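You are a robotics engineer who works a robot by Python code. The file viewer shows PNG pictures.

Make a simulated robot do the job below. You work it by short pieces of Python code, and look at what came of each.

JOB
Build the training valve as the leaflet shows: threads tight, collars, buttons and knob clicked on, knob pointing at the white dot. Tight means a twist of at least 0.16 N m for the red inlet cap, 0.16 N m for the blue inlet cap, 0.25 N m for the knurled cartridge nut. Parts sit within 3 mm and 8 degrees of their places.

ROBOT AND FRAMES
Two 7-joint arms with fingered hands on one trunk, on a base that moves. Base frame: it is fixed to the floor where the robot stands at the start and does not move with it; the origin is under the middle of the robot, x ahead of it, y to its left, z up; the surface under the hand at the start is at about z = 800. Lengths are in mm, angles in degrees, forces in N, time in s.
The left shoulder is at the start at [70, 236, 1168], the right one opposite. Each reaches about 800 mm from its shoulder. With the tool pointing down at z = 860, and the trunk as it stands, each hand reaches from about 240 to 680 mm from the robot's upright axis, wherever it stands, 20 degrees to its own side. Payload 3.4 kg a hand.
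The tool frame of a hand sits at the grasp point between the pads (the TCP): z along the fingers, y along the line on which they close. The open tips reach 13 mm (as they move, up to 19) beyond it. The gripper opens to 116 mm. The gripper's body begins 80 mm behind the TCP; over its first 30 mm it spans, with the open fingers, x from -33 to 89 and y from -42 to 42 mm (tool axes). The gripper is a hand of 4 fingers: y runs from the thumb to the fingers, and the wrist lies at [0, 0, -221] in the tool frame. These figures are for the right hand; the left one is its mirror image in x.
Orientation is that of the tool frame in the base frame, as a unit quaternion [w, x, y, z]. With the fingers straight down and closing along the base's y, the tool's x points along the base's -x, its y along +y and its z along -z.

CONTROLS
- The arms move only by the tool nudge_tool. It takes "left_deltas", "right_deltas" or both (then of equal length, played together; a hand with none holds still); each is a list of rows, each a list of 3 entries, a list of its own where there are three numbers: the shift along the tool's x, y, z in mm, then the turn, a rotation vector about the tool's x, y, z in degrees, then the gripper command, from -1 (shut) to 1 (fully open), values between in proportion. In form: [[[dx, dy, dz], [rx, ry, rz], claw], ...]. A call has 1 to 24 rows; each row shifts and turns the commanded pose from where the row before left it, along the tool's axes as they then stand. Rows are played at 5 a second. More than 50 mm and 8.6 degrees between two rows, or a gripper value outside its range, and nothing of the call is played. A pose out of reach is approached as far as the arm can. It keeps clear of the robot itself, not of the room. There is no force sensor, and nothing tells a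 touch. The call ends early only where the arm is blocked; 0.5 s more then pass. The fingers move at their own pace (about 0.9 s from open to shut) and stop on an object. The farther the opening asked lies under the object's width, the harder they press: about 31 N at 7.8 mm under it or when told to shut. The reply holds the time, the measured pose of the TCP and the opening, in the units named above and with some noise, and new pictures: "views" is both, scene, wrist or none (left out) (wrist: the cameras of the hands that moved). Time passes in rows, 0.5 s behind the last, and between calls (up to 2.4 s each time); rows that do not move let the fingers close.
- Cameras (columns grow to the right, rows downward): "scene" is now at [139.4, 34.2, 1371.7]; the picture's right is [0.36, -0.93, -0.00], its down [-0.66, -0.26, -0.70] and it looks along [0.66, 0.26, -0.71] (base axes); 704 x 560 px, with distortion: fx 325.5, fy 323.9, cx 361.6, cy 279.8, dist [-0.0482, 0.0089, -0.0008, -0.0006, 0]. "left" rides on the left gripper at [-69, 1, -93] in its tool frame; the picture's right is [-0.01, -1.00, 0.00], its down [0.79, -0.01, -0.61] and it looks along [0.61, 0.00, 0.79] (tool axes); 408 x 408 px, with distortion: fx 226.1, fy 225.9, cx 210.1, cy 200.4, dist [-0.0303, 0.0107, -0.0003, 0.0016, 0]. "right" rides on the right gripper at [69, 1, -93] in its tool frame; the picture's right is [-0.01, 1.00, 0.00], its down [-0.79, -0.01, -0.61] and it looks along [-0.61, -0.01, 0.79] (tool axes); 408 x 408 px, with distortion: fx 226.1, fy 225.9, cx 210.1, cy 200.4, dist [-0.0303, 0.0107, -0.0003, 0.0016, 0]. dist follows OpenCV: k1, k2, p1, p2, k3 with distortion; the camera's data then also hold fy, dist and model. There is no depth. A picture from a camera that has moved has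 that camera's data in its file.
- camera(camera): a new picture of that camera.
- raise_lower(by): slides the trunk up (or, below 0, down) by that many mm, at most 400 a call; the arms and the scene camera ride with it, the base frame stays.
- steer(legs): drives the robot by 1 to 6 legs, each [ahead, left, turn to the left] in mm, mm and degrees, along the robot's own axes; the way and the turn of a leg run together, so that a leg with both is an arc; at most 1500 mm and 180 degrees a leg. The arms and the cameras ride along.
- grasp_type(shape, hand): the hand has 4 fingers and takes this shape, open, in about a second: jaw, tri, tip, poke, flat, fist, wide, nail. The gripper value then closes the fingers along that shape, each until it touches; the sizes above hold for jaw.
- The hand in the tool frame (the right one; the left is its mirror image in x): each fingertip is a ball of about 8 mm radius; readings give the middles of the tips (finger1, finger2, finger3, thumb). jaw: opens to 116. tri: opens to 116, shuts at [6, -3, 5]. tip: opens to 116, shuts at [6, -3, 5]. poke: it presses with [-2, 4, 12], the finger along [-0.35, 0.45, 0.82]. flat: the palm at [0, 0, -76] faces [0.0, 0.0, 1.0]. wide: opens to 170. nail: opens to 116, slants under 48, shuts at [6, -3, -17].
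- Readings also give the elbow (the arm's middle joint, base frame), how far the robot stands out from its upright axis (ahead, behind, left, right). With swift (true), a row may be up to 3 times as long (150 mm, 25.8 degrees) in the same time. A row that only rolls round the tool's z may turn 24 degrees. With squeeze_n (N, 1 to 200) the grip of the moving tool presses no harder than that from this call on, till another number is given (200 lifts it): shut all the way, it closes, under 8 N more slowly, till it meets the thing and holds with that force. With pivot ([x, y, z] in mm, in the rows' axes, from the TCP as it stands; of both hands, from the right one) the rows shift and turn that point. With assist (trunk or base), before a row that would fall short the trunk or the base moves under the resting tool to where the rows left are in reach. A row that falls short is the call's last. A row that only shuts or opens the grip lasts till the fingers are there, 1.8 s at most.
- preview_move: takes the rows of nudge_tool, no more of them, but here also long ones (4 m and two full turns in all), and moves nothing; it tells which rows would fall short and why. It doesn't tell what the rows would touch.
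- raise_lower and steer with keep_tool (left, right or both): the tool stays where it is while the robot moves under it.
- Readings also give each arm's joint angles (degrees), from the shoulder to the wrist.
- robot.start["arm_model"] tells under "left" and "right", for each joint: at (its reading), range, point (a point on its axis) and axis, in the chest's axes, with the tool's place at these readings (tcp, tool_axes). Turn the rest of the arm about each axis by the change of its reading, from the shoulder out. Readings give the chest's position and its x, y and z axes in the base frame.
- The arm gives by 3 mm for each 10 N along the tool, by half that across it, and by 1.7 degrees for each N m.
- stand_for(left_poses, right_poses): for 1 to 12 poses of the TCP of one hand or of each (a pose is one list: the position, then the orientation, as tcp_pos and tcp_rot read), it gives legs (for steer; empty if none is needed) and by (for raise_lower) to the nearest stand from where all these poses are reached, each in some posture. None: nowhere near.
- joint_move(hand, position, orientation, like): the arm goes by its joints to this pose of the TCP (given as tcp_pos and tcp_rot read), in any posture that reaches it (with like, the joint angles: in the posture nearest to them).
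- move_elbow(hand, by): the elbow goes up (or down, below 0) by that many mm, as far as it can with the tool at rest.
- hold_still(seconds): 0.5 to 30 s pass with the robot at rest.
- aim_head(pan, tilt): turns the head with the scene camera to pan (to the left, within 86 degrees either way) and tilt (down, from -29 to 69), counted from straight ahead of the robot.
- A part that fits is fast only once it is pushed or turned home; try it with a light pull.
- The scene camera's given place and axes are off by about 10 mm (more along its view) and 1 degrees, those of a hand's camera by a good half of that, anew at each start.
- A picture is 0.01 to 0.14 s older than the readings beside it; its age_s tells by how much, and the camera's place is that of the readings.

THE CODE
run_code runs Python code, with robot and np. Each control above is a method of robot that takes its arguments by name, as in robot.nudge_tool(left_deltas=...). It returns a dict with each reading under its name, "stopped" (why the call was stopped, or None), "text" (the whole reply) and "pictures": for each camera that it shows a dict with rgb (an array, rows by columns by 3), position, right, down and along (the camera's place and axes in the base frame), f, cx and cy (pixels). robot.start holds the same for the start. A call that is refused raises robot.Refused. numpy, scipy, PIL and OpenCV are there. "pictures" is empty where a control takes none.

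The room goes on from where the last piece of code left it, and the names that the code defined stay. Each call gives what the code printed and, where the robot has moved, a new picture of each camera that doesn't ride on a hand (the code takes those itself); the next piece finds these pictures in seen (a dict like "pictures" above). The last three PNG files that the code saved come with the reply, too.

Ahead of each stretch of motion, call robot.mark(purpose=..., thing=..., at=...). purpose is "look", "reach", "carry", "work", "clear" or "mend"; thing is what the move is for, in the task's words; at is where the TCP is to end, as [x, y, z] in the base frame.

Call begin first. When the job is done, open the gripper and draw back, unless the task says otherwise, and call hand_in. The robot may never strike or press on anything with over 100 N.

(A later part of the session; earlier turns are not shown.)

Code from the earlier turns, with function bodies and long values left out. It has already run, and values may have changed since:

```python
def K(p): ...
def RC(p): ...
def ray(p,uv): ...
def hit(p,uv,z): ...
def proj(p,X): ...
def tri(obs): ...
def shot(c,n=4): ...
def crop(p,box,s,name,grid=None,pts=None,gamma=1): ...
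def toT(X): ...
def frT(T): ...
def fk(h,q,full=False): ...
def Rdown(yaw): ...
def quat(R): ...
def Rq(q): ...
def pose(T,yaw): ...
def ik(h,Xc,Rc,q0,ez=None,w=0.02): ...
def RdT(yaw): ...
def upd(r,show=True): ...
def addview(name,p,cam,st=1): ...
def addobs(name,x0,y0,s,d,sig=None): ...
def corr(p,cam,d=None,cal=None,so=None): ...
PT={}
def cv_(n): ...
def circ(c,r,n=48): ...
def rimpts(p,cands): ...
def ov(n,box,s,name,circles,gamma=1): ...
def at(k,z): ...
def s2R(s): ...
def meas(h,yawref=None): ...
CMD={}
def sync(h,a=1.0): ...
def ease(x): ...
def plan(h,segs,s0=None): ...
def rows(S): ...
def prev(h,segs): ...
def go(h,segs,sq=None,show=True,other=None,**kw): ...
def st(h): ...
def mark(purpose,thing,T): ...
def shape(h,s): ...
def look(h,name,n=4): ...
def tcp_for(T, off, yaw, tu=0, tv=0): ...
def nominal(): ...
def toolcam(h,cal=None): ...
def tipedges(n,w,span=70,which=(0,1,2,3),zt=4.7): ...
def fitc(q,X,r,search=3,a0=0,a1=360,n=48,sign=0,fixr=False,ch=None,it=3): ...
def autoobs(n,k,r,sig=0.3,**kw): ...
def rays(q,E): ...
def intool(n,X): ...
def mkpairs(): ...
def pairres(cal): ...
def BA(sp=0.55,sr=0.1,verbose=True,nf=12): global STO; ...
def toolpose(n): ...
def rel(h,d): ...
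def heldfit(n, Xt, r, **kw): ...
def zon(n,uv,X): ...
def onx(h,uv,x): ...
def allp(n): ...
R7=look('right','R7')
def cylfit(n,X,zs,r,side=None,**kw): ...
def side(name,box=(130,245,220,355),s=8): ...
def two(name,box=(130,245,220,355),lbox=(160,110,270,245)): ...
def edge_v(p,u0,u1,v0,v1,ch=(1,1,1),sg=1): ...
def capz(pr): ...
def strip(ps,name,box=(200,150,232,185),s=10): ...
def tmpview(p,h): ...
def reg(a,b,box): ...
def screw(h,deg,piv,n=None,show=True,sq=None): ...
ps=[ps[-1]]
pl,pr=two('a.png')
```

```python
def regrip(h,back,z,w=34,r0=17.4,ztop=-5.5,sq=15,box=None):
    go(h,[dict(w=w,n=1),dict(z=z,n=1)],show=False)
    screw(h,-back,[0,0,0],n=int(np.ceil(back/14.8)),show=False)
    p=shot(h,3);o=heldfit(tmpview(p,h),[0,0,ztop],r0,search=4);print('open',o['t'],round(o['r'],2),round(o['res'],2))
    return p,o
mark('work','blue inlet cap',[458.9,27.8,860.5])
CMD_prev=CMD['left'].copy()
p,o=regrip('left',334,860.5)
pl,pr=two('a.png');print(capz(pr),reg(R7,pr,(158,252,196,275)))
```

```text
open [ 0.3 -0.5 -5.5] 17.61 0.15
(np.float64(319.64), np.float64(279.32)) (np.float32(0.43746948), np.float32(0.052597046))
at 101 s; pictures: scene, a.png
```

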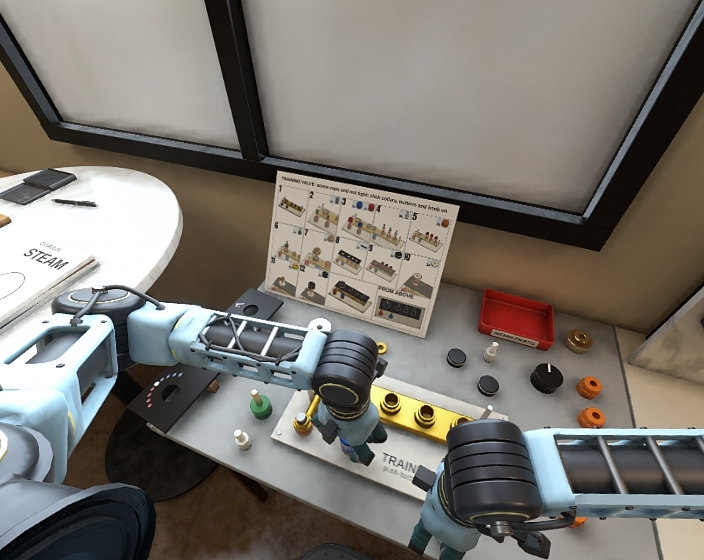

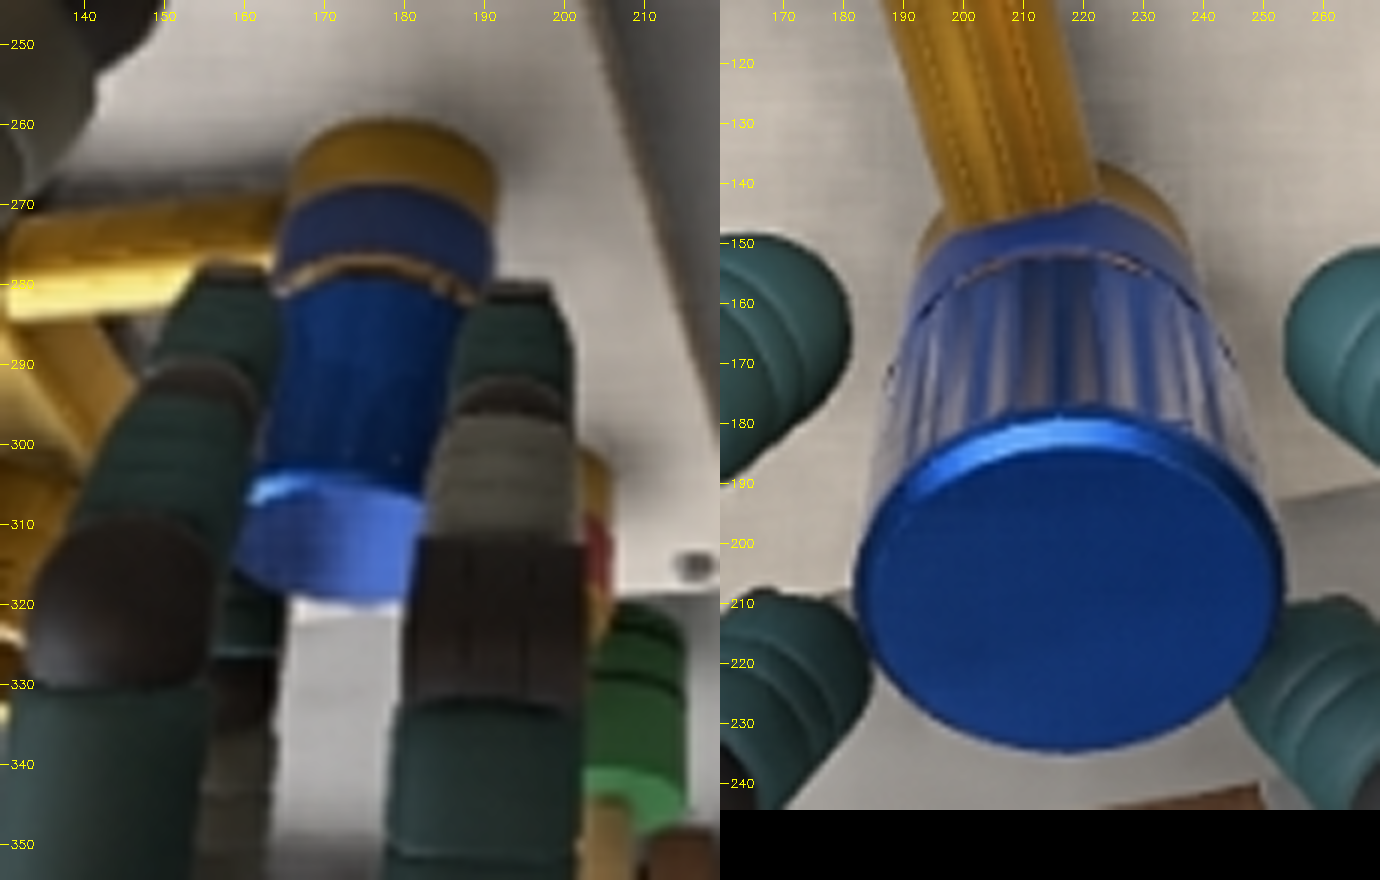

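```python
p=rel('left',[0,-0.5,0])
r=go('left',[dict(p=p,w=0,n=1),dict(n=2),dict(dz=-1.5,n=1)],sq=15)
ps=[shot('left',3)]
screw('left',109,[0,0,0]);ps.append(shot('left',3))
pl,pr=two('a.png');print(capz(pr),reg(R7,pr,(158,252,196,275)))
strip(ps,'b.png')
```

```text
left t=102.8 at [458.39, 27.29, 859.3, -15.16, 0.07, 0.22] err [-0.37, -0.33, 0.3, -0.16, 0.07, 0.22] w 12.3 q [53.9, 45.7, -83.5, 128.9, 58.4, -90.4, 156.8] el [390.0, 324.0, 1095.0] chest z 1217.0
   tips [[-19.1, 13.5, 4.6], [19.4, 11.4, 4.7], [18.9, -11.0, 5.1], [-18.9, -12.9, 4.2]]
left t=105.0 at [458.8, 27.77, 858.3, -124.01, -0.04, -0.25] err [0.03, 0.16, -0.7, -0.01, -0.04, -0.25] w 12.9 q [68.7, 45.7, -97.9, 129.3, 63.1, -82.1, 52.9] el [414.0, 323.0, 1134.0] chest z 1216.1
   tips [[-19.1, 13.5, 4.6], [18.8, 9.8, 2.6], [19.9, -10.5, 4.4], [-18.9, -11.9, 3.0]]
(np.float64(319.53), np.float64(278.54)) (np.float32(0.47914124), np.float32(-0.2869568))
at 105 s; pictures: scene, a.png, b.png
```

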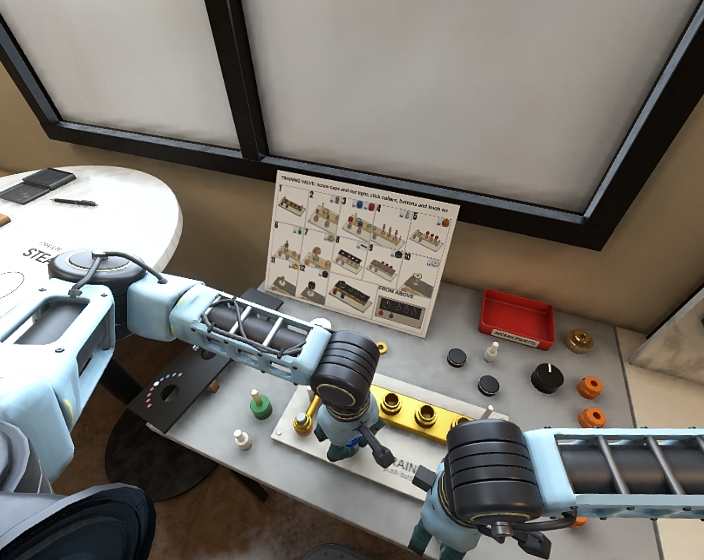

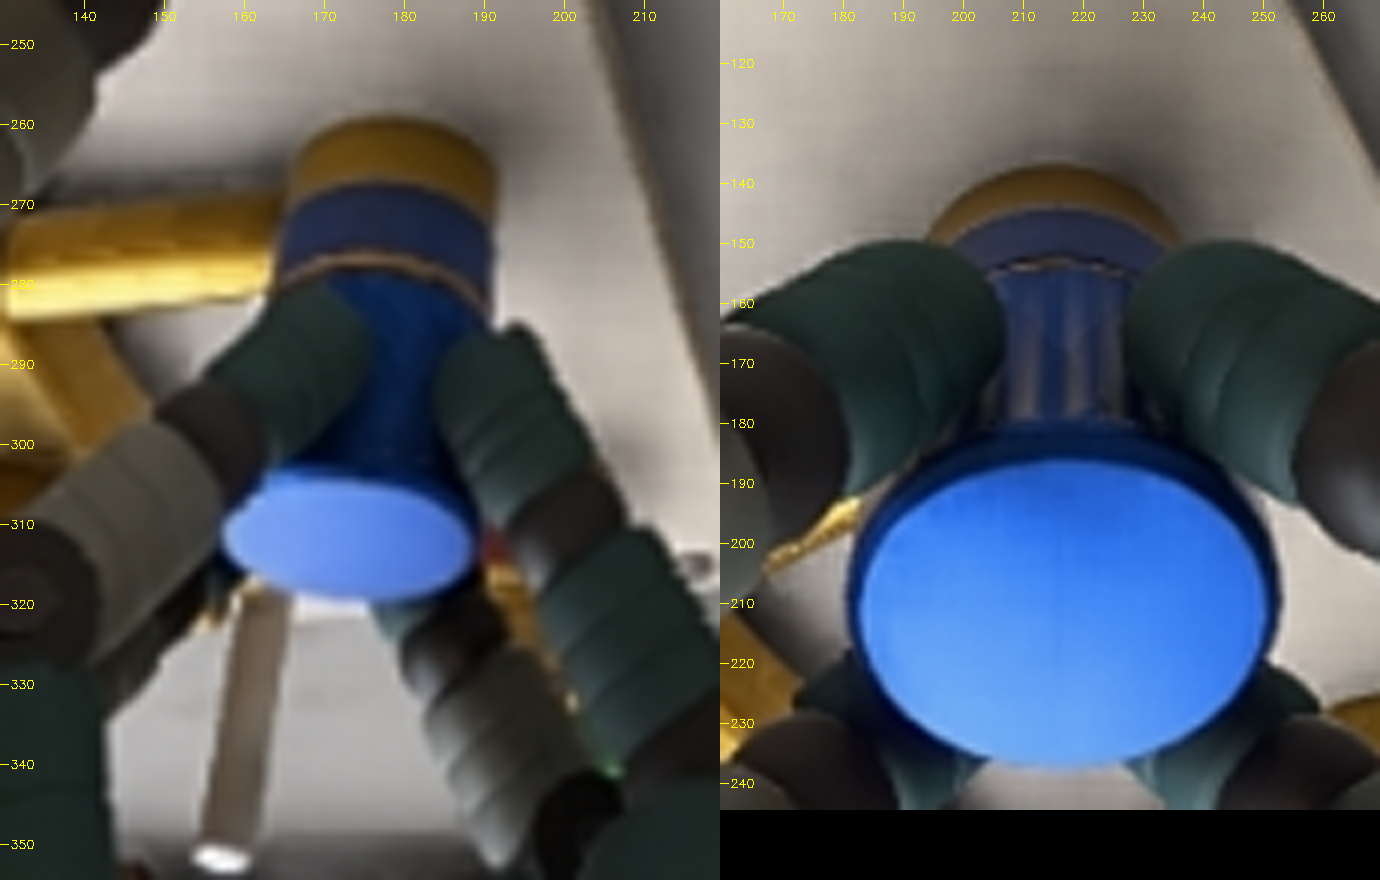

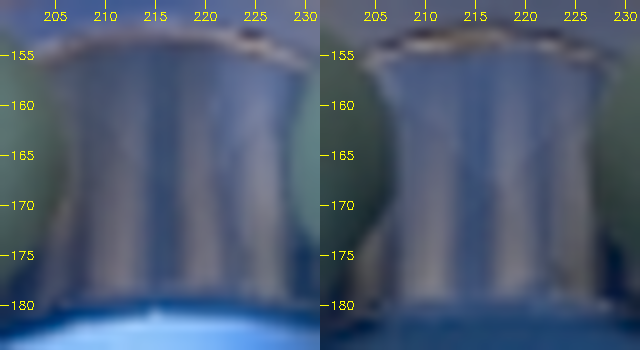

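```python
screw('left',109,[0,0,0]);ps.append(shot('left',3))
pl,pr=two('a.png');print(capz(pr),reg(R7,pr,(158,252,196,275)))
strip(ps,'b.png')
```

```text
left t=107.3 at [460.03, 26.54, 857.4, -233.15, -0.07, -0.09] err [1.27, -1.08, -1.6, -0.15, -0.07, -0.09] w 12.9 q [80.2, 43.6, -109.3, 129.1, 67.1, -74.7, -53.0] el [431.0, 315.0, 1171.0] chest z 1216.2
   tips [[-18.9, 12.3, 3.4], [18.8, 9.8, 2.6], [18.9, -11.0, 4.3], [-18.9, -11.9, 3.0]]
(np.float64(311.5), np.float64(278.81)) (np.float32(0.81799316), np.float32(0.0945282))
at 107 s; pictures: scene, a.png, b.png
```

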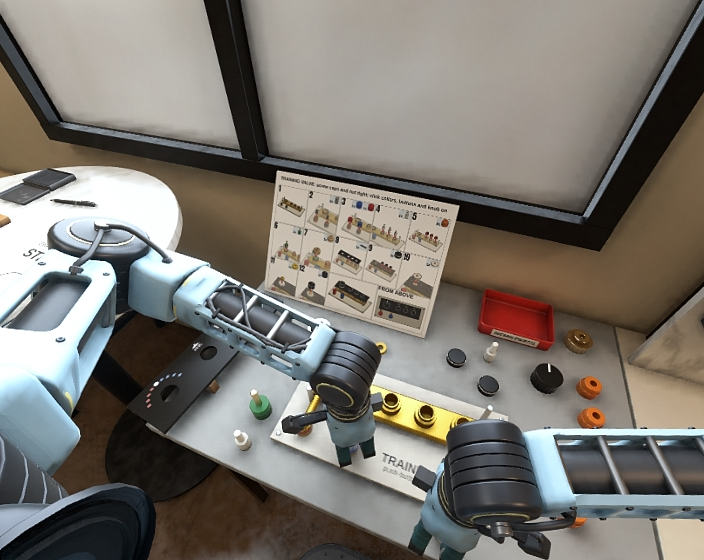

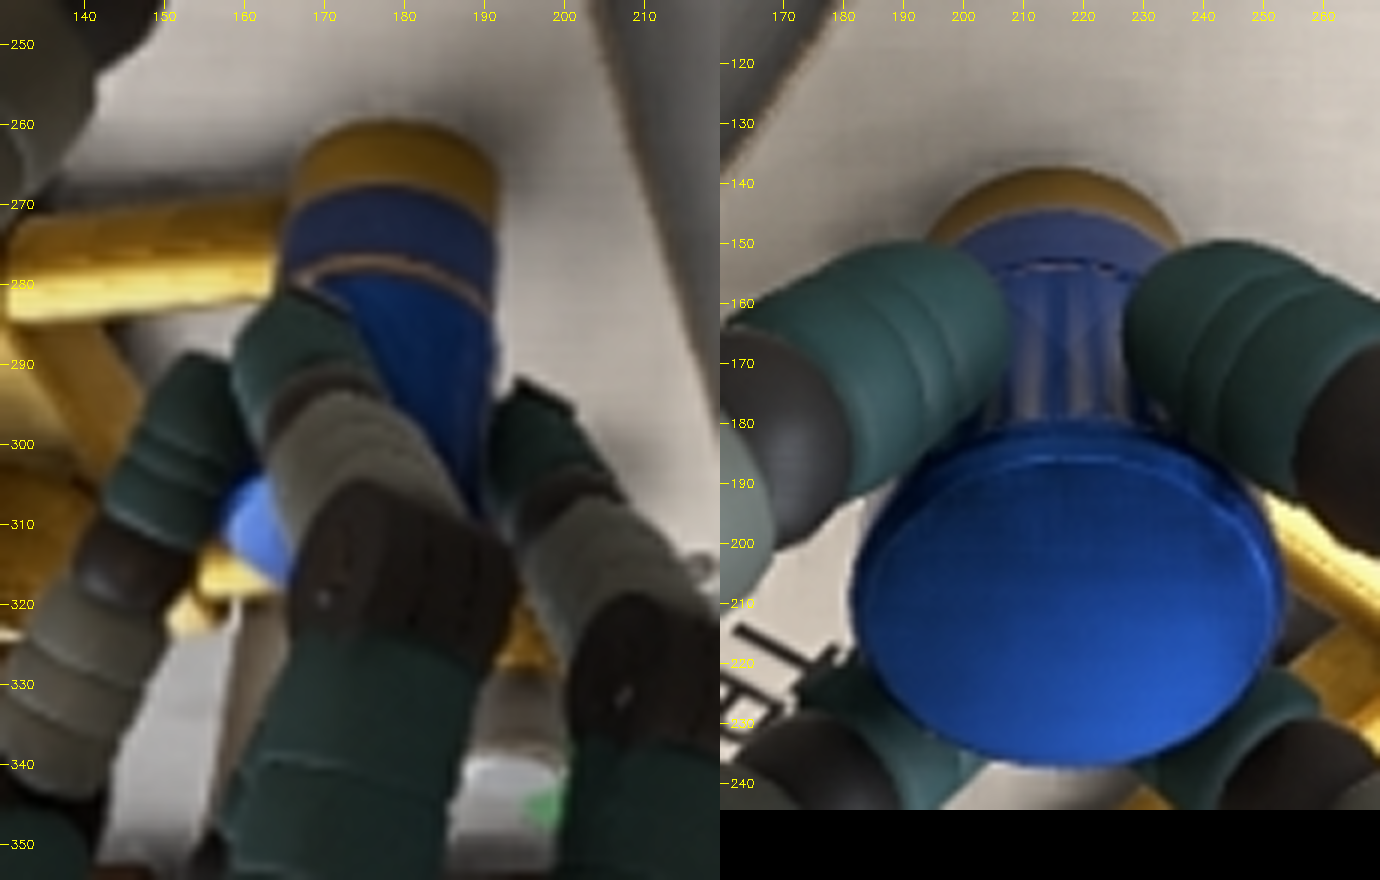

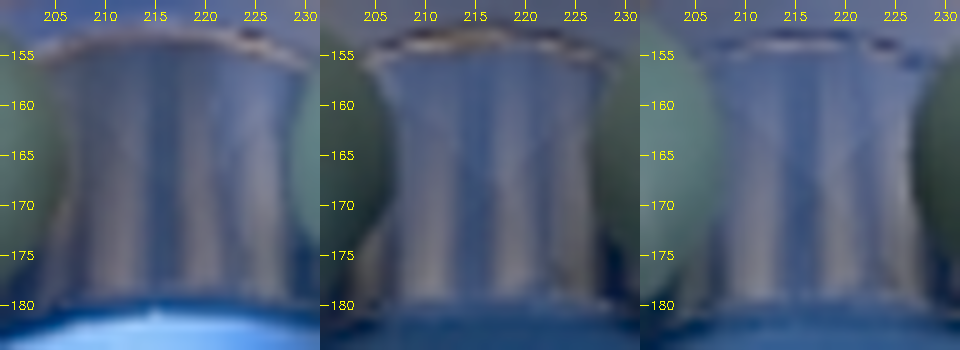

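```python
screw('left',116,[0,0,0]);ps.append(shot('left',3))
pl,pr=two('a.png');print(capz(pr),reg(R7,pr,(158,252,196,275)))
strip(ps,'b.png')
```

```text
left t=110.5 at [457.75, 26.47, 856.6, -348.94, 0.02, 0.23] err [-1.02, -1.15, -2.4, 0.06, 0.02, 0.23] w 12.1 q [91.6, 39.4, -120.7, 128.8, 71.5, -66.5, -165.7] el [447.0, 301.0, 1210.0] chest z 1218.2
   tips [[-19.1, 12.9, 4.1], [18.9, 10.8, 3.5], [18.9, -11.0, 4.3], [-19.0, -12.9, 4.2]]
(np.float64(310.7), np.float64(278.56)) (np.float32(0.48529053), np.float32(-0.05328369))
at 111 s; pictures: scene, a.png, b.png
```

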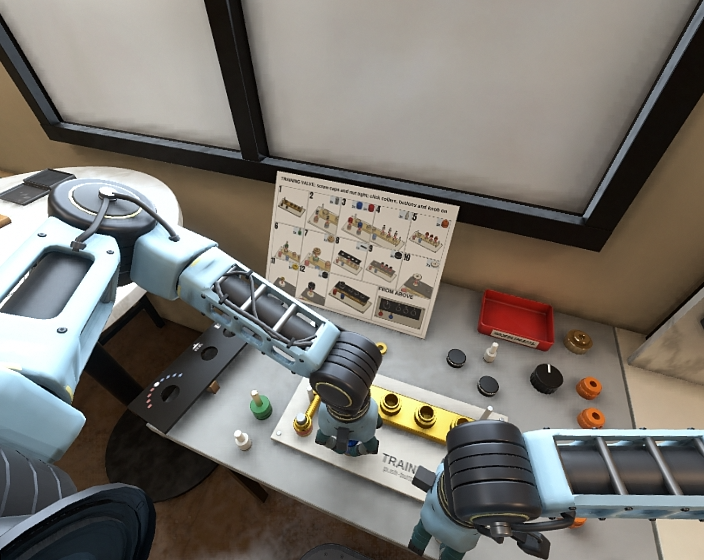

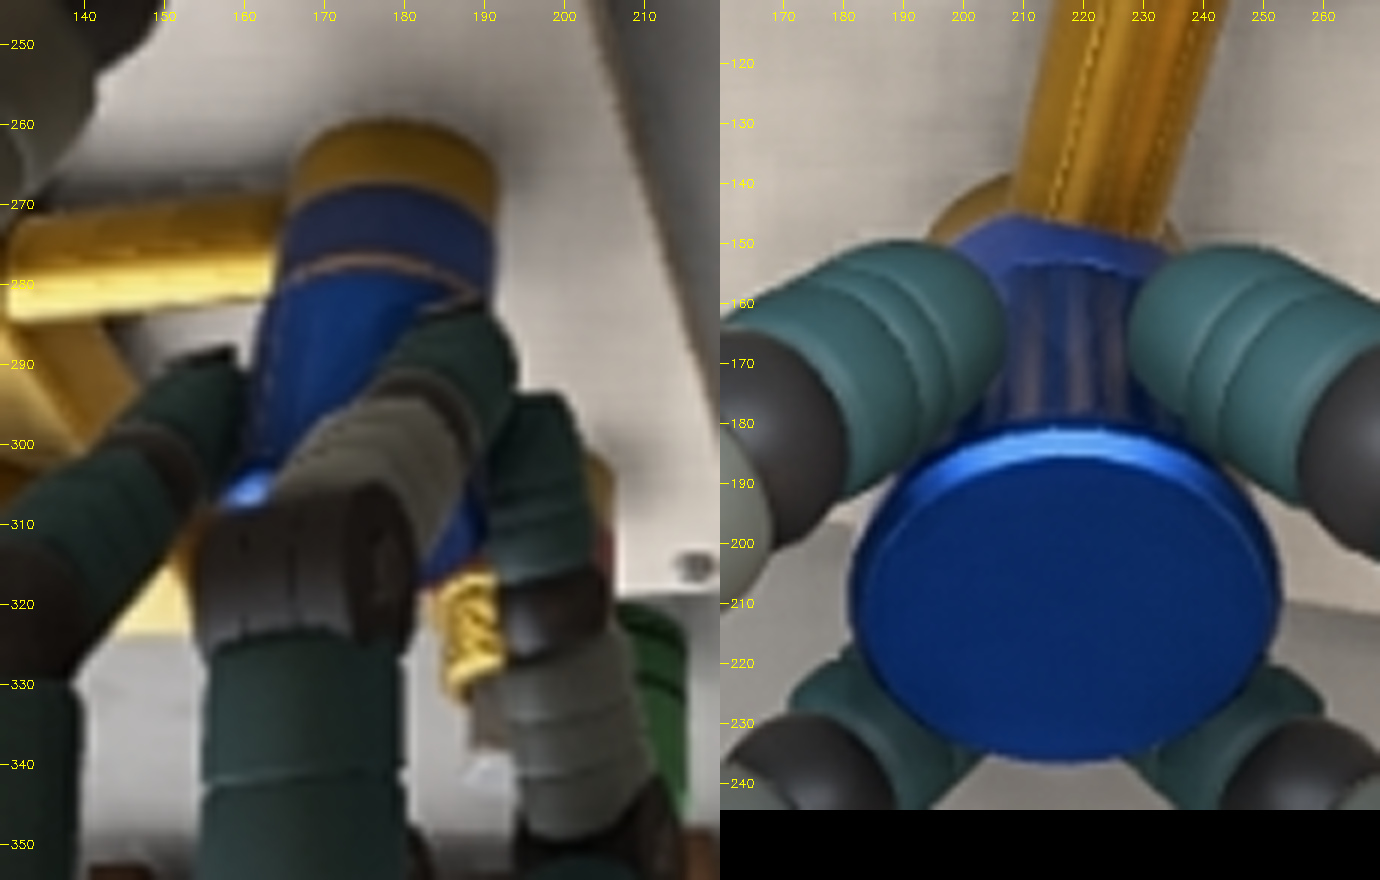

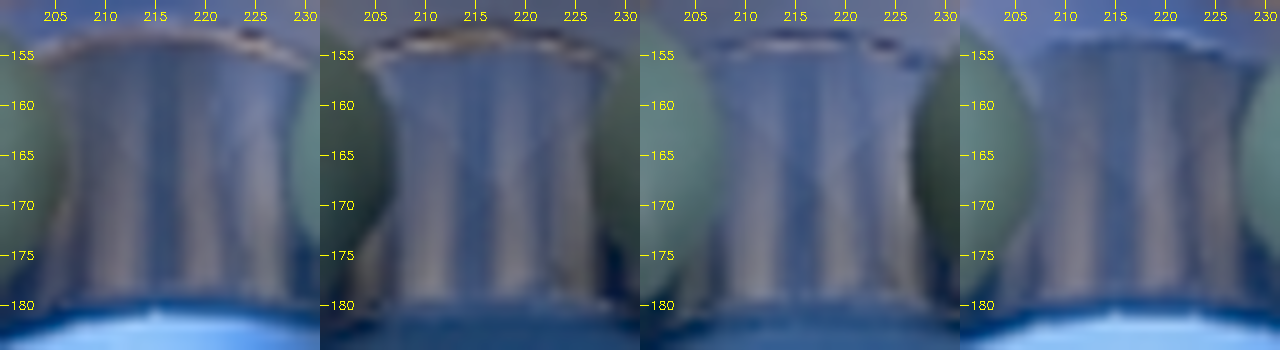

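```python
mark('work','blue inlet cap',[458.8,27.6,858.5])
p,o=regrip('left',334,858.5)
pl,pr=two('a.png');print(capz(pr),reg(R7,pr,(158,252,196,275)))
pp=rel('left',[0,np.clip(o['t'][1],-1,1),0])
r=go('left',[dict(p=pp,w=0,n=1),dict(n=2),dict(dz=-1.5,n=1)],sq=15)
ps=[shot('left',3)]
screw('left',84,[0,0,0]);ps.append(shot('left',3))
strip(ps,'b.png')
```

```text
open [ 0.3  0.  -5.5] 17.69 0.19
(np.float64(318.61), np.float64(278.55)) (np.float32(0.46888733), np.float32(0.0839386))
left t=120.0 at [456.37, 26.79, 856.7, -15.04, 0.14, 0.07] err [-2.4, -0.84, -0.3, -0.04, 0.14, 0.07] w 13.8 q [53.4, 45.6, -83.7, 128.9, 57.6, -90.2, 157.1] el [390.0, 324.0, 1095.0] chest z 1216.6
   tips [[-18.4, 16.2, 4.8], [18.8, 8.7, 3.0], [19.0, -7.2, 4.0], [-19.2, -12.3, 2.9]]
left t=121.8 at [459.14, 27.0, 855.5, -98.6, -0.04, -0.16] err [0.37, -0.63, -1.5, 0.4, -0.04, -0.16] w 13.8 q [65.4, 46.2, -95.2, 129.2, 61.8, -83.5, 77.2] el [407.0, 326.0, 1125.0] chest z 1215.4
   tips [[-18.6, 16.2, 3.1], [19.3, 8.7, 3.1], [19.0, -7.2, 4.0], [-20.1, -12.7, 2.7]]
at 122 s; pictures: scene, a.png, b.png
```

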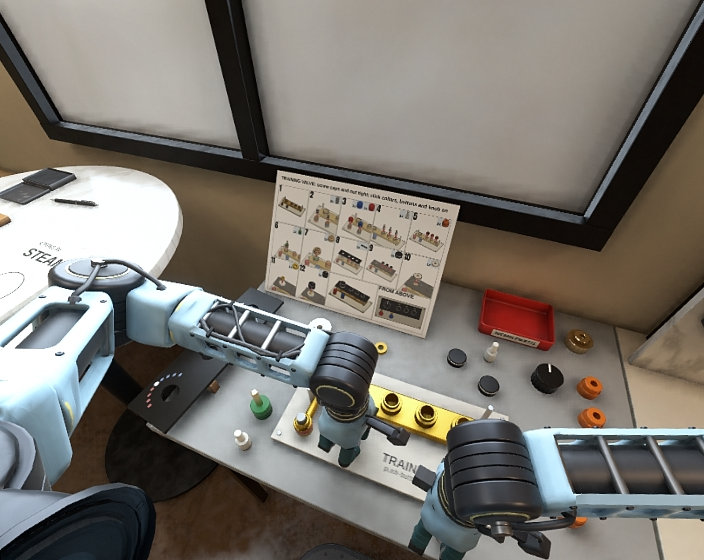

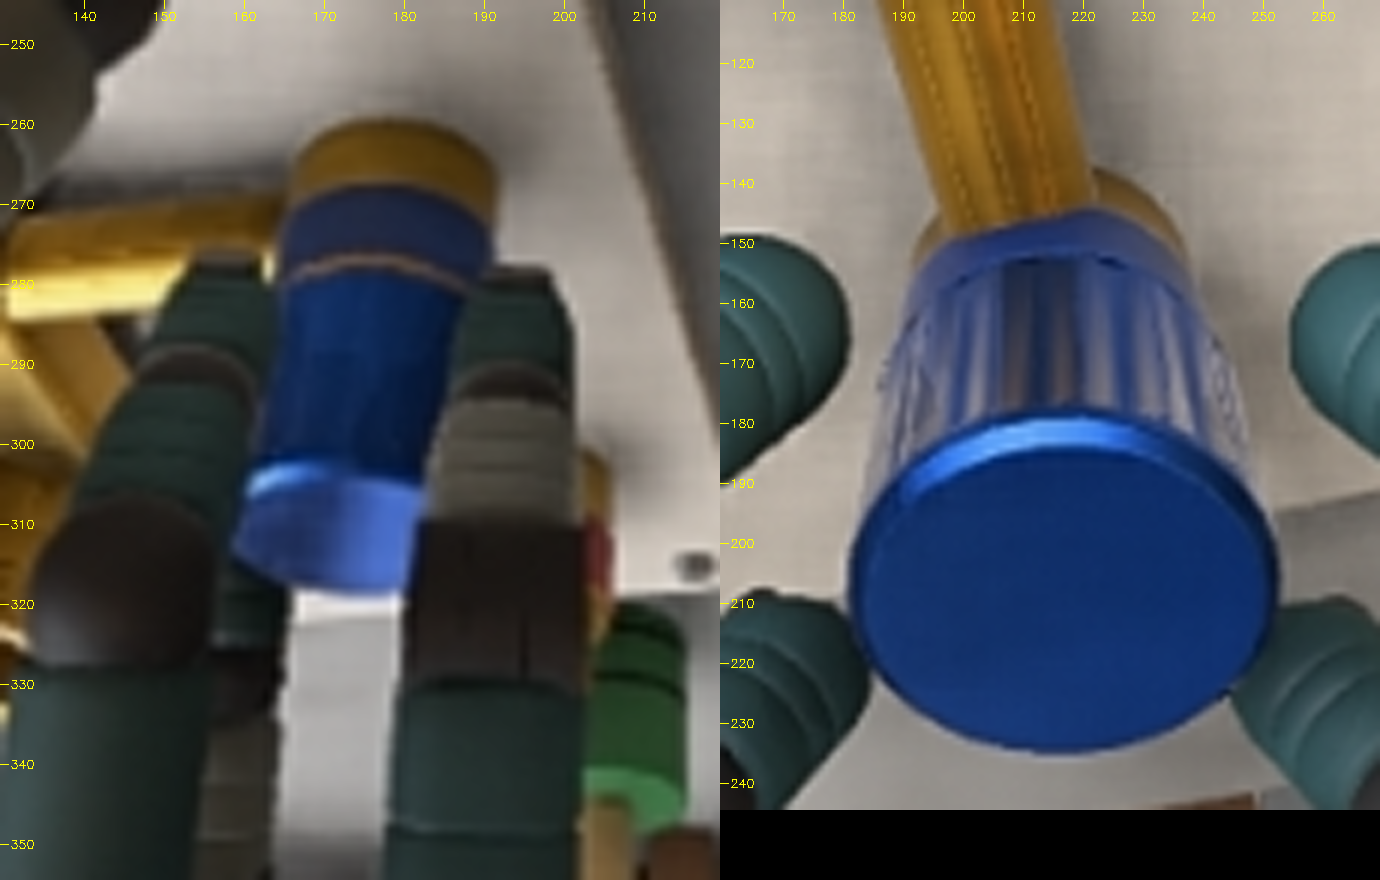

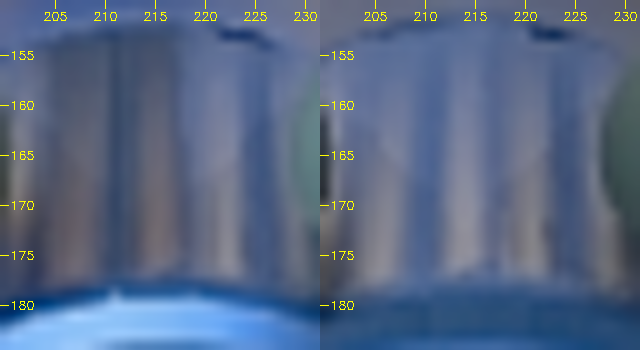

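```python
screw('left',10,[-1,0.5,0],n=2);ps.append(shot('left',3))
strip(ps,'b.png')
```

```text
left t=122.8 at [459.58, 27.04, 855.2, -108.92, -0.06, -0.15] err [0.63, -0.63, -1.8, 0.08, -0.06, -0.15] w 13.7 q [66.4, 46.0, -96.1, 129.0, 62.2, -82.9, 67.0] el [409.0, 324.0, 1131.0] chest z 1215.5
   tips [[-18.6, 16.2, 3.1], [19.3, 8.7, 3.1], [19.0, -7.2, 4.0], [-20.1, -12.7, 2.7]]
at 123 s; pictures: scene, b.png
```

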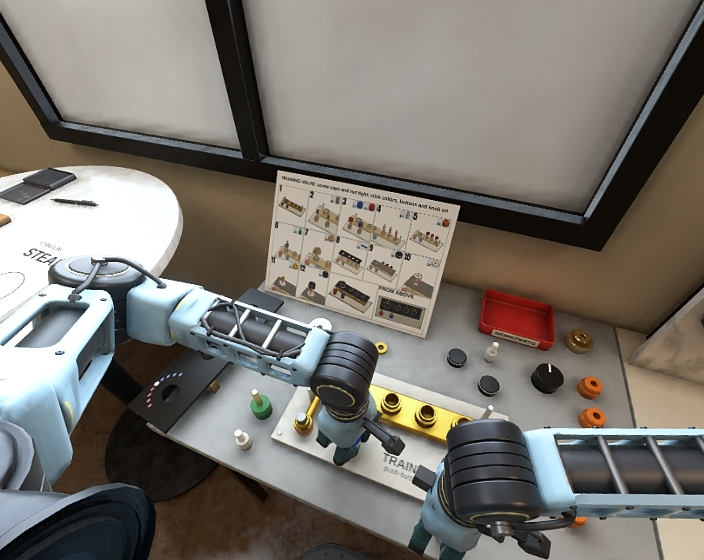

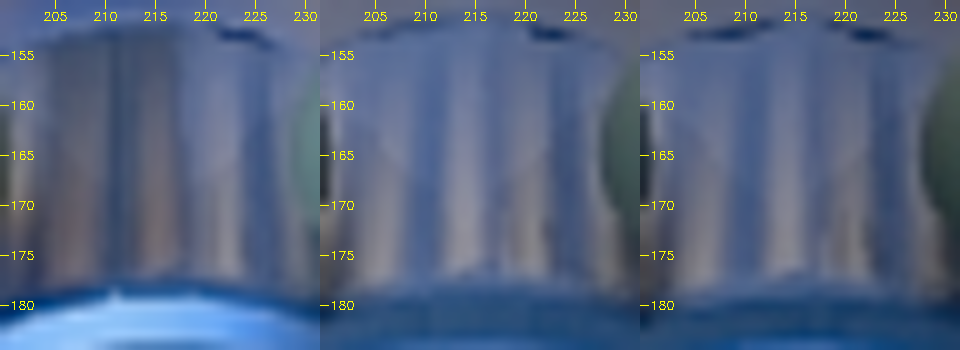

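```python
ps=ps[-1:]
screw('left',70,[-1,0.5,0]);ps.append(shot('left',3))
strip(ps,'b.png')
pl,pr=two('a.png');print(capz(pr),reg(R7,pr,(158,252,196,275)))
```

```text
left t=124.3 at [461.0, 26.27, 856.3, -178.86, -0.25, -0.07] err [0.9, -0.81, -0.7, 0.14, -0.25, -0.07] w 13.6 q [74.1, 44.9, -103.6, 128.6, 65.0, -78.2, -0.8] el [421.0, 325.0, 1151.0] chest z 1216.8
   tips [[-18.6, 16.2, 3.1], [19.3, 8.7, 3.1], [19.0, -7.2, 4.0], [-19.9, -13.4, 2.5]]
(np.float64(315.5), np.float64(277.91)) (np.float32(0.4685669), np.float32(-0.22236633))
at 124 s; pictures: scene, b.png, a.png
```

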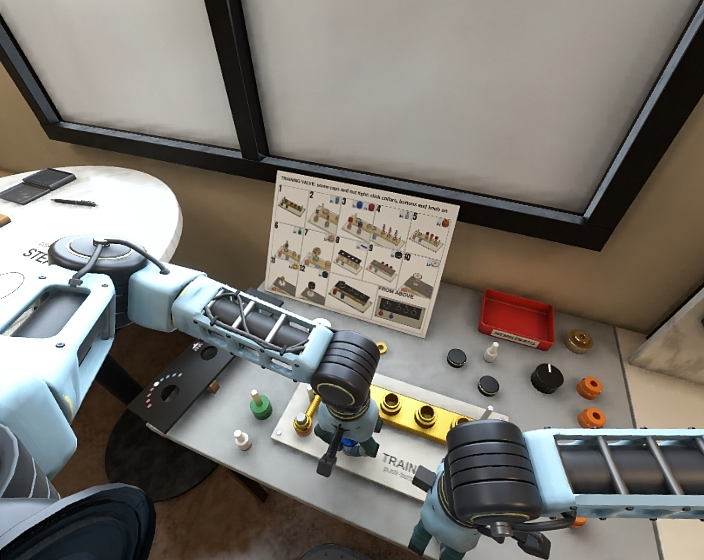

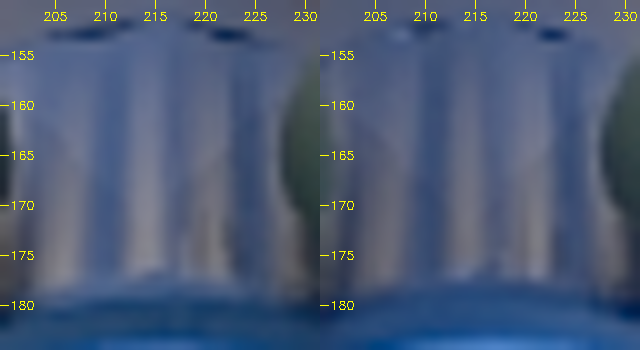

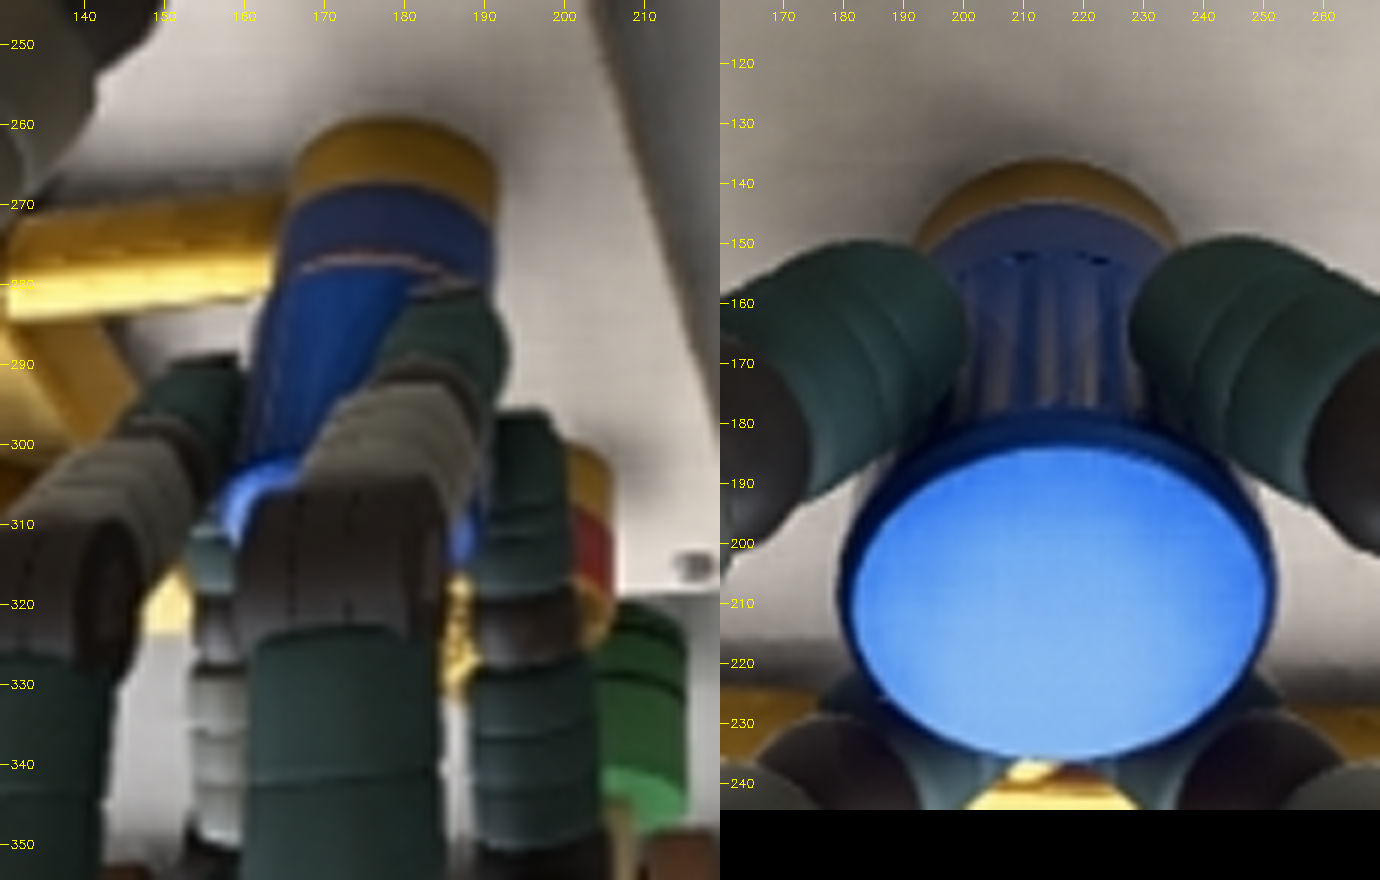

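```python
screw('left',90,[-1,0.5,0]);ps.append(shot('left',3))
strip(ps,'b.png')
pl,pr=two('a.png');print(capz(pr),reg(R7,pr,(158,252,196,275)))
```

```text
left t=126.2 at [458.75, 24.9, 855.9, -268.76, -0.13, 0.19] err [-0.88, -0.67, -1.1, 0.24, -0.13, 0.19] w 13.5 q [83.6, 41.9, -112.8, 128.3, 68.7, -72.3, -87.9] el [437.0, 309.0, 1181.0] chest z 1216.3
   tips [[-18.6, 16.2, 3.1], [19.0, 6.6, 3.6], [19.0, -7.2, 4.0], [-19.9, -13.4, 2.5]]
(np.float64(317.67), np.float64(277.96)) (np.float32(0.44277954), np.float32(-0.0048217773))
at 126 s; pictures: scene, b.png, a.png
```

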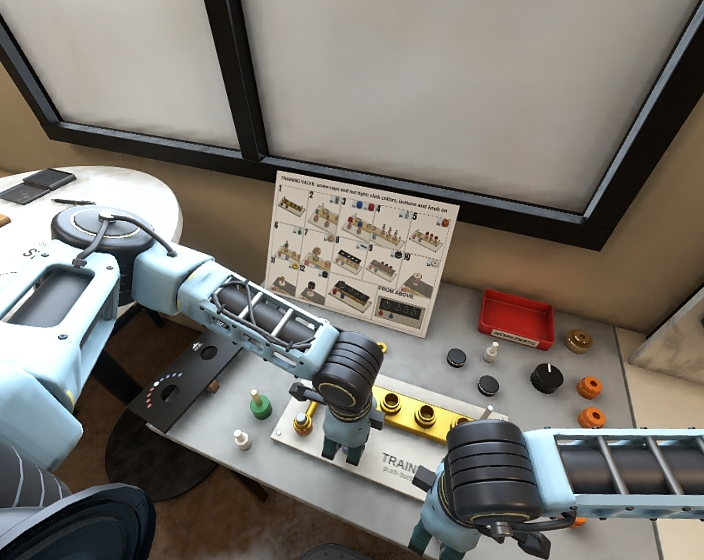

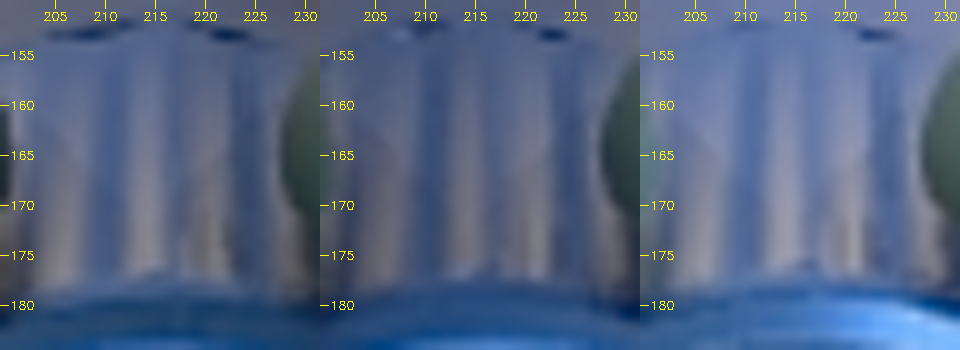

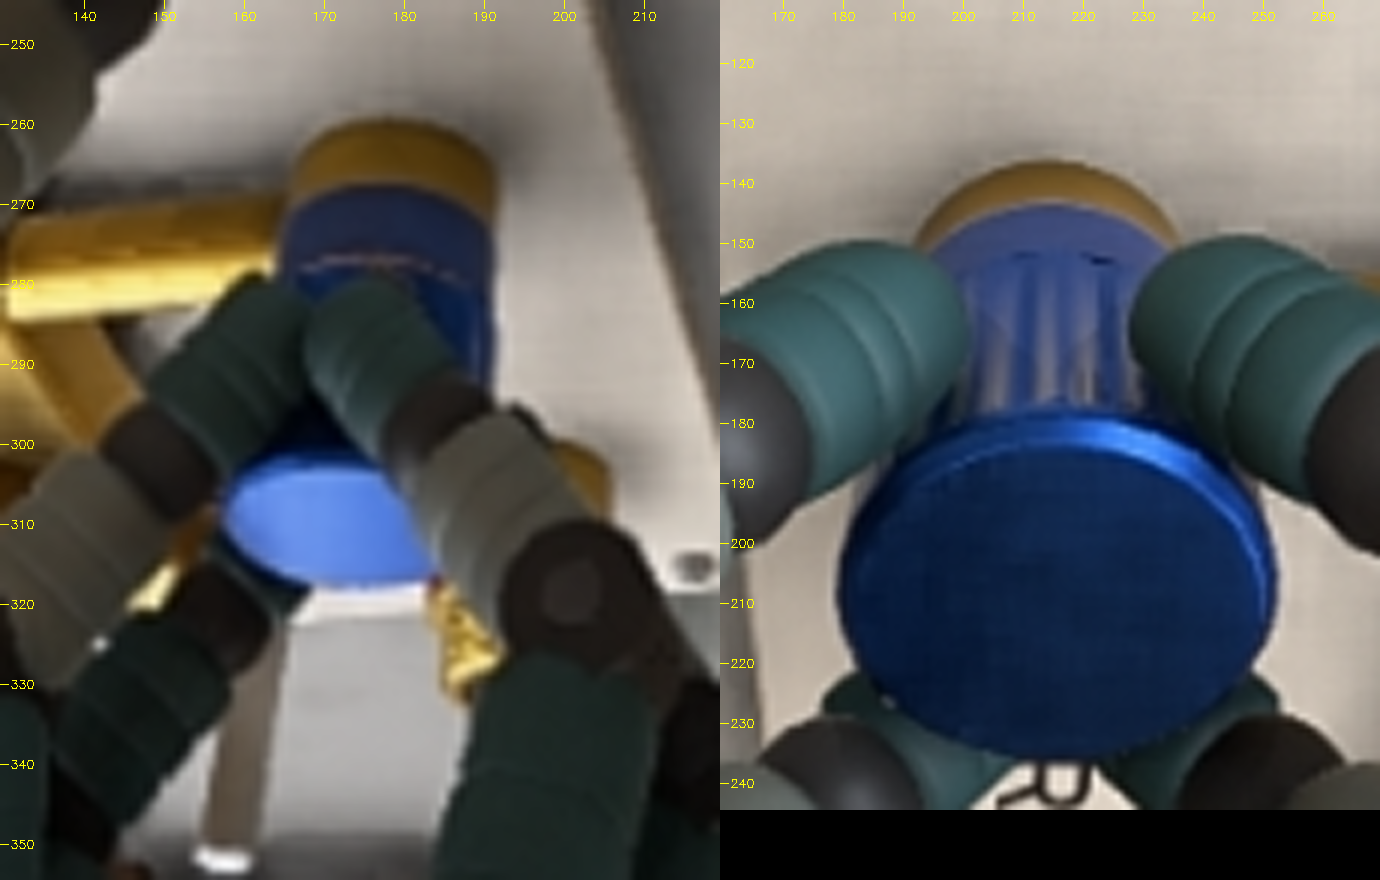

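```python
screw('left',82,[-1,0.5,0]);ps.append(shot('left',3))
strip(ps,'b.png')
pl,pr=two('a.png');print(capz(pr),reg(R7,pr,(158,252,196,275)))
```

```text
left t=128.0 at [456.74, 24.71, 854.0, -349.77, 0.27, 0.43] err [-1.45, -1.2, -3.0, 1.23, 0.27, 0.43] w 0.2 q [92.6, 38.2, -121.8, 128.5, 72.1, -65.7, -165.8] el [446.0, 298.0, 1210.0] chest z 1215.3
   tips [[-19.7, 16.0, 5.0], [18.7, -9.5, -4.1], [18.8, -15.5, 7.8], [-24.1, 3.7, -1.2]]
(np.float64(326.5), np.float64(277.86)) (np.float32(0.45516968), np.float32(0.0033874512))
at 128 s; pictures: scene, b.png, a.png
```

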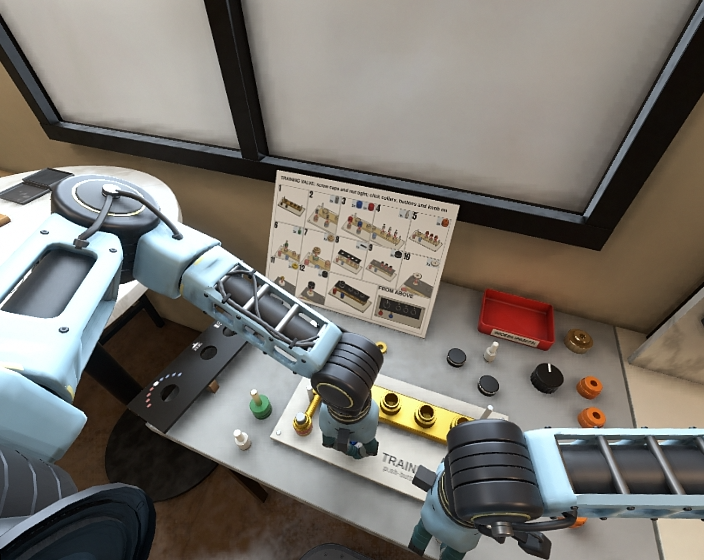

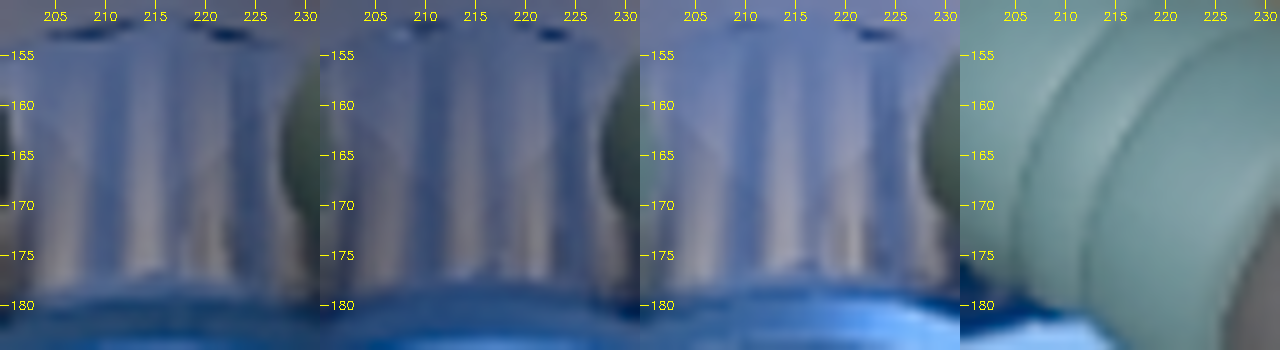

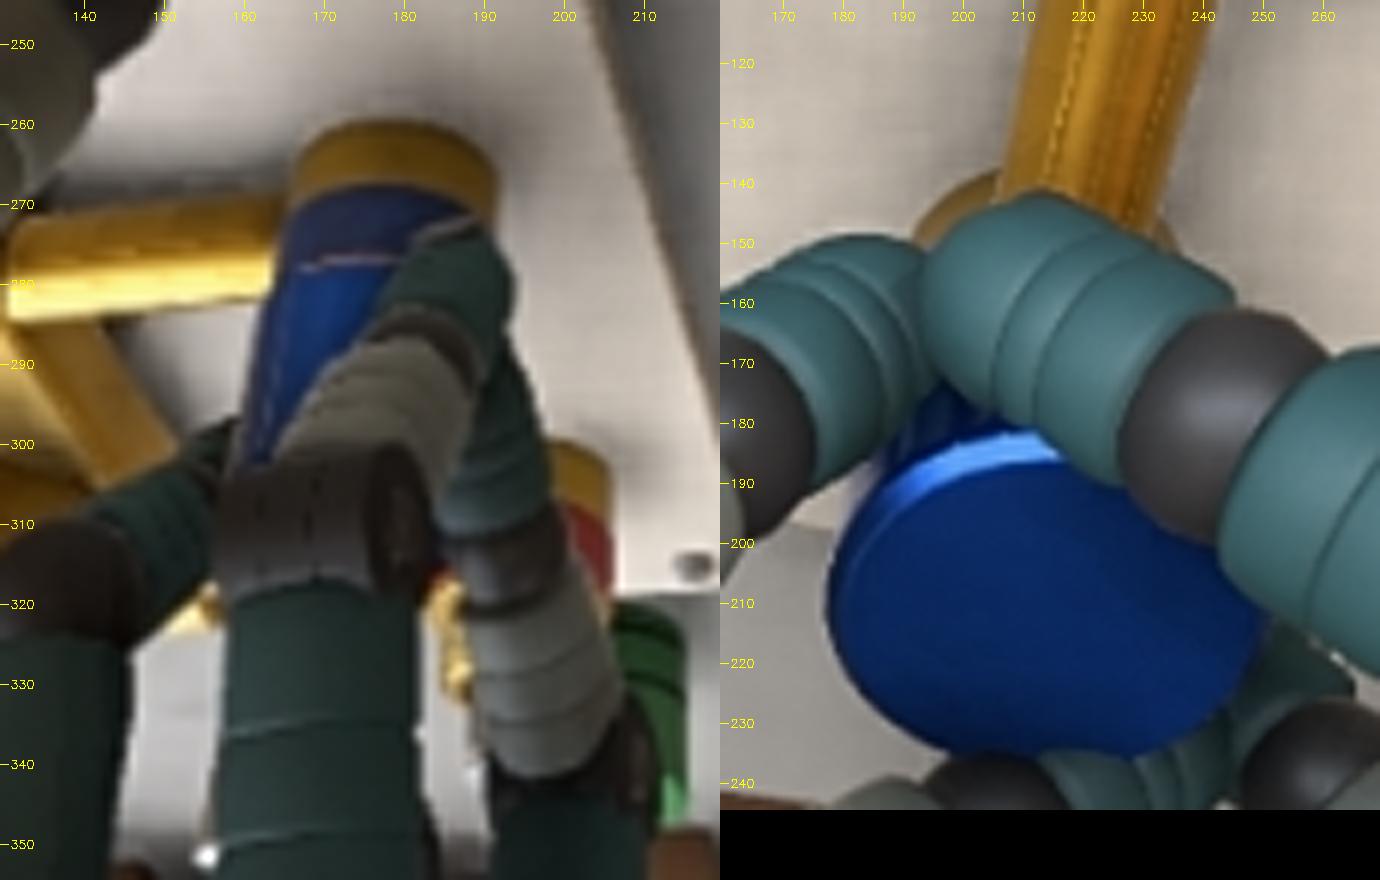

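```python
mark('clear','blue inlet cap',[458.7,26.6,900])
r=go('left',[dict(w=46,n=1),dict(n=1)],sq=15)
pl,pr=two('a.png');print(capz(pr),reg(R7,pr,(158,252,196,275)))
T=toT(PT['red']);print(T)
mark('reach','red inlet cap',[T[0],T[1],872])
sg=[dict(z=905,n=4),dict(yaw=-180,n=21,ov=2,lin=True),dict(u=T[0],v=T[1],n=18,ov=20),dict(z=872,n=6,ov=4)]
prev('left',sg)
r=go('left',sg)
L11=look('left','L11');crop(L11,(0,0,408,408),3,'b.png',20,pts=allp('L11'))
pl,pr=two('c.png');print(capz(pr),reg(R7,pr,(158,252,196,275)))
```

```text
left t=129.4 at [456.73, 25.79, 856.7, -351.08, 0.23, -0.02] err [-1.46, -0.12, -0.3, -0.08, 0.23, -0.02] w 46.9 q [93.1, 38.3, -121.7, 128.9, 72.0, -65.9, -166.8] el [444.0, 298.0, 1213.0] chest z 1216.2
   tips [[-19.4, 31.3, 4.3], [19.1, 31.7, 5.3], [18.5, -31.3, 4.6], [-19.4, -31.6, 4.7]]
(np.float64(313.25), np.float64(284.5)) (np.float32(0.2715912), np.float32(0.28399658))
[653.8  98.8 826.8]
23 rows; max 18.1 8.1
every row is in reach
left fingertips at the last pose, as now bent (base frame): [[567.0, 293.0, 868.0], [602.0, 306.0, 867.0], [579.0, 365.0, 867.0], [544.0, 351.0, 867.0]]
left t=134.5 at [654.51, 98.04, 872.6, -179.92, 0.2, -0.15] err [0.72, -0.74, 0.6, 0.08, 0.2, -0.15] w 46.6 q [88.5, 38.6, -109.9, 88.4, 89.0, -69.2, -39.3] el [446.0, 296.0, 1204.0] chest z 1219.6
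   tips [[-19.4, 31.3, 4.3], [19.1, 30.7, 5.3], [18.5, -31.3, 4.6], [-19.4, -31.6, 4.7]]
(np.float64(317.65), np.float64(277.8)) (np.float32(0.26853943), np.float32(0.07722473))
at 135 s; pictures: scene, a.png, b.png, c.png
```

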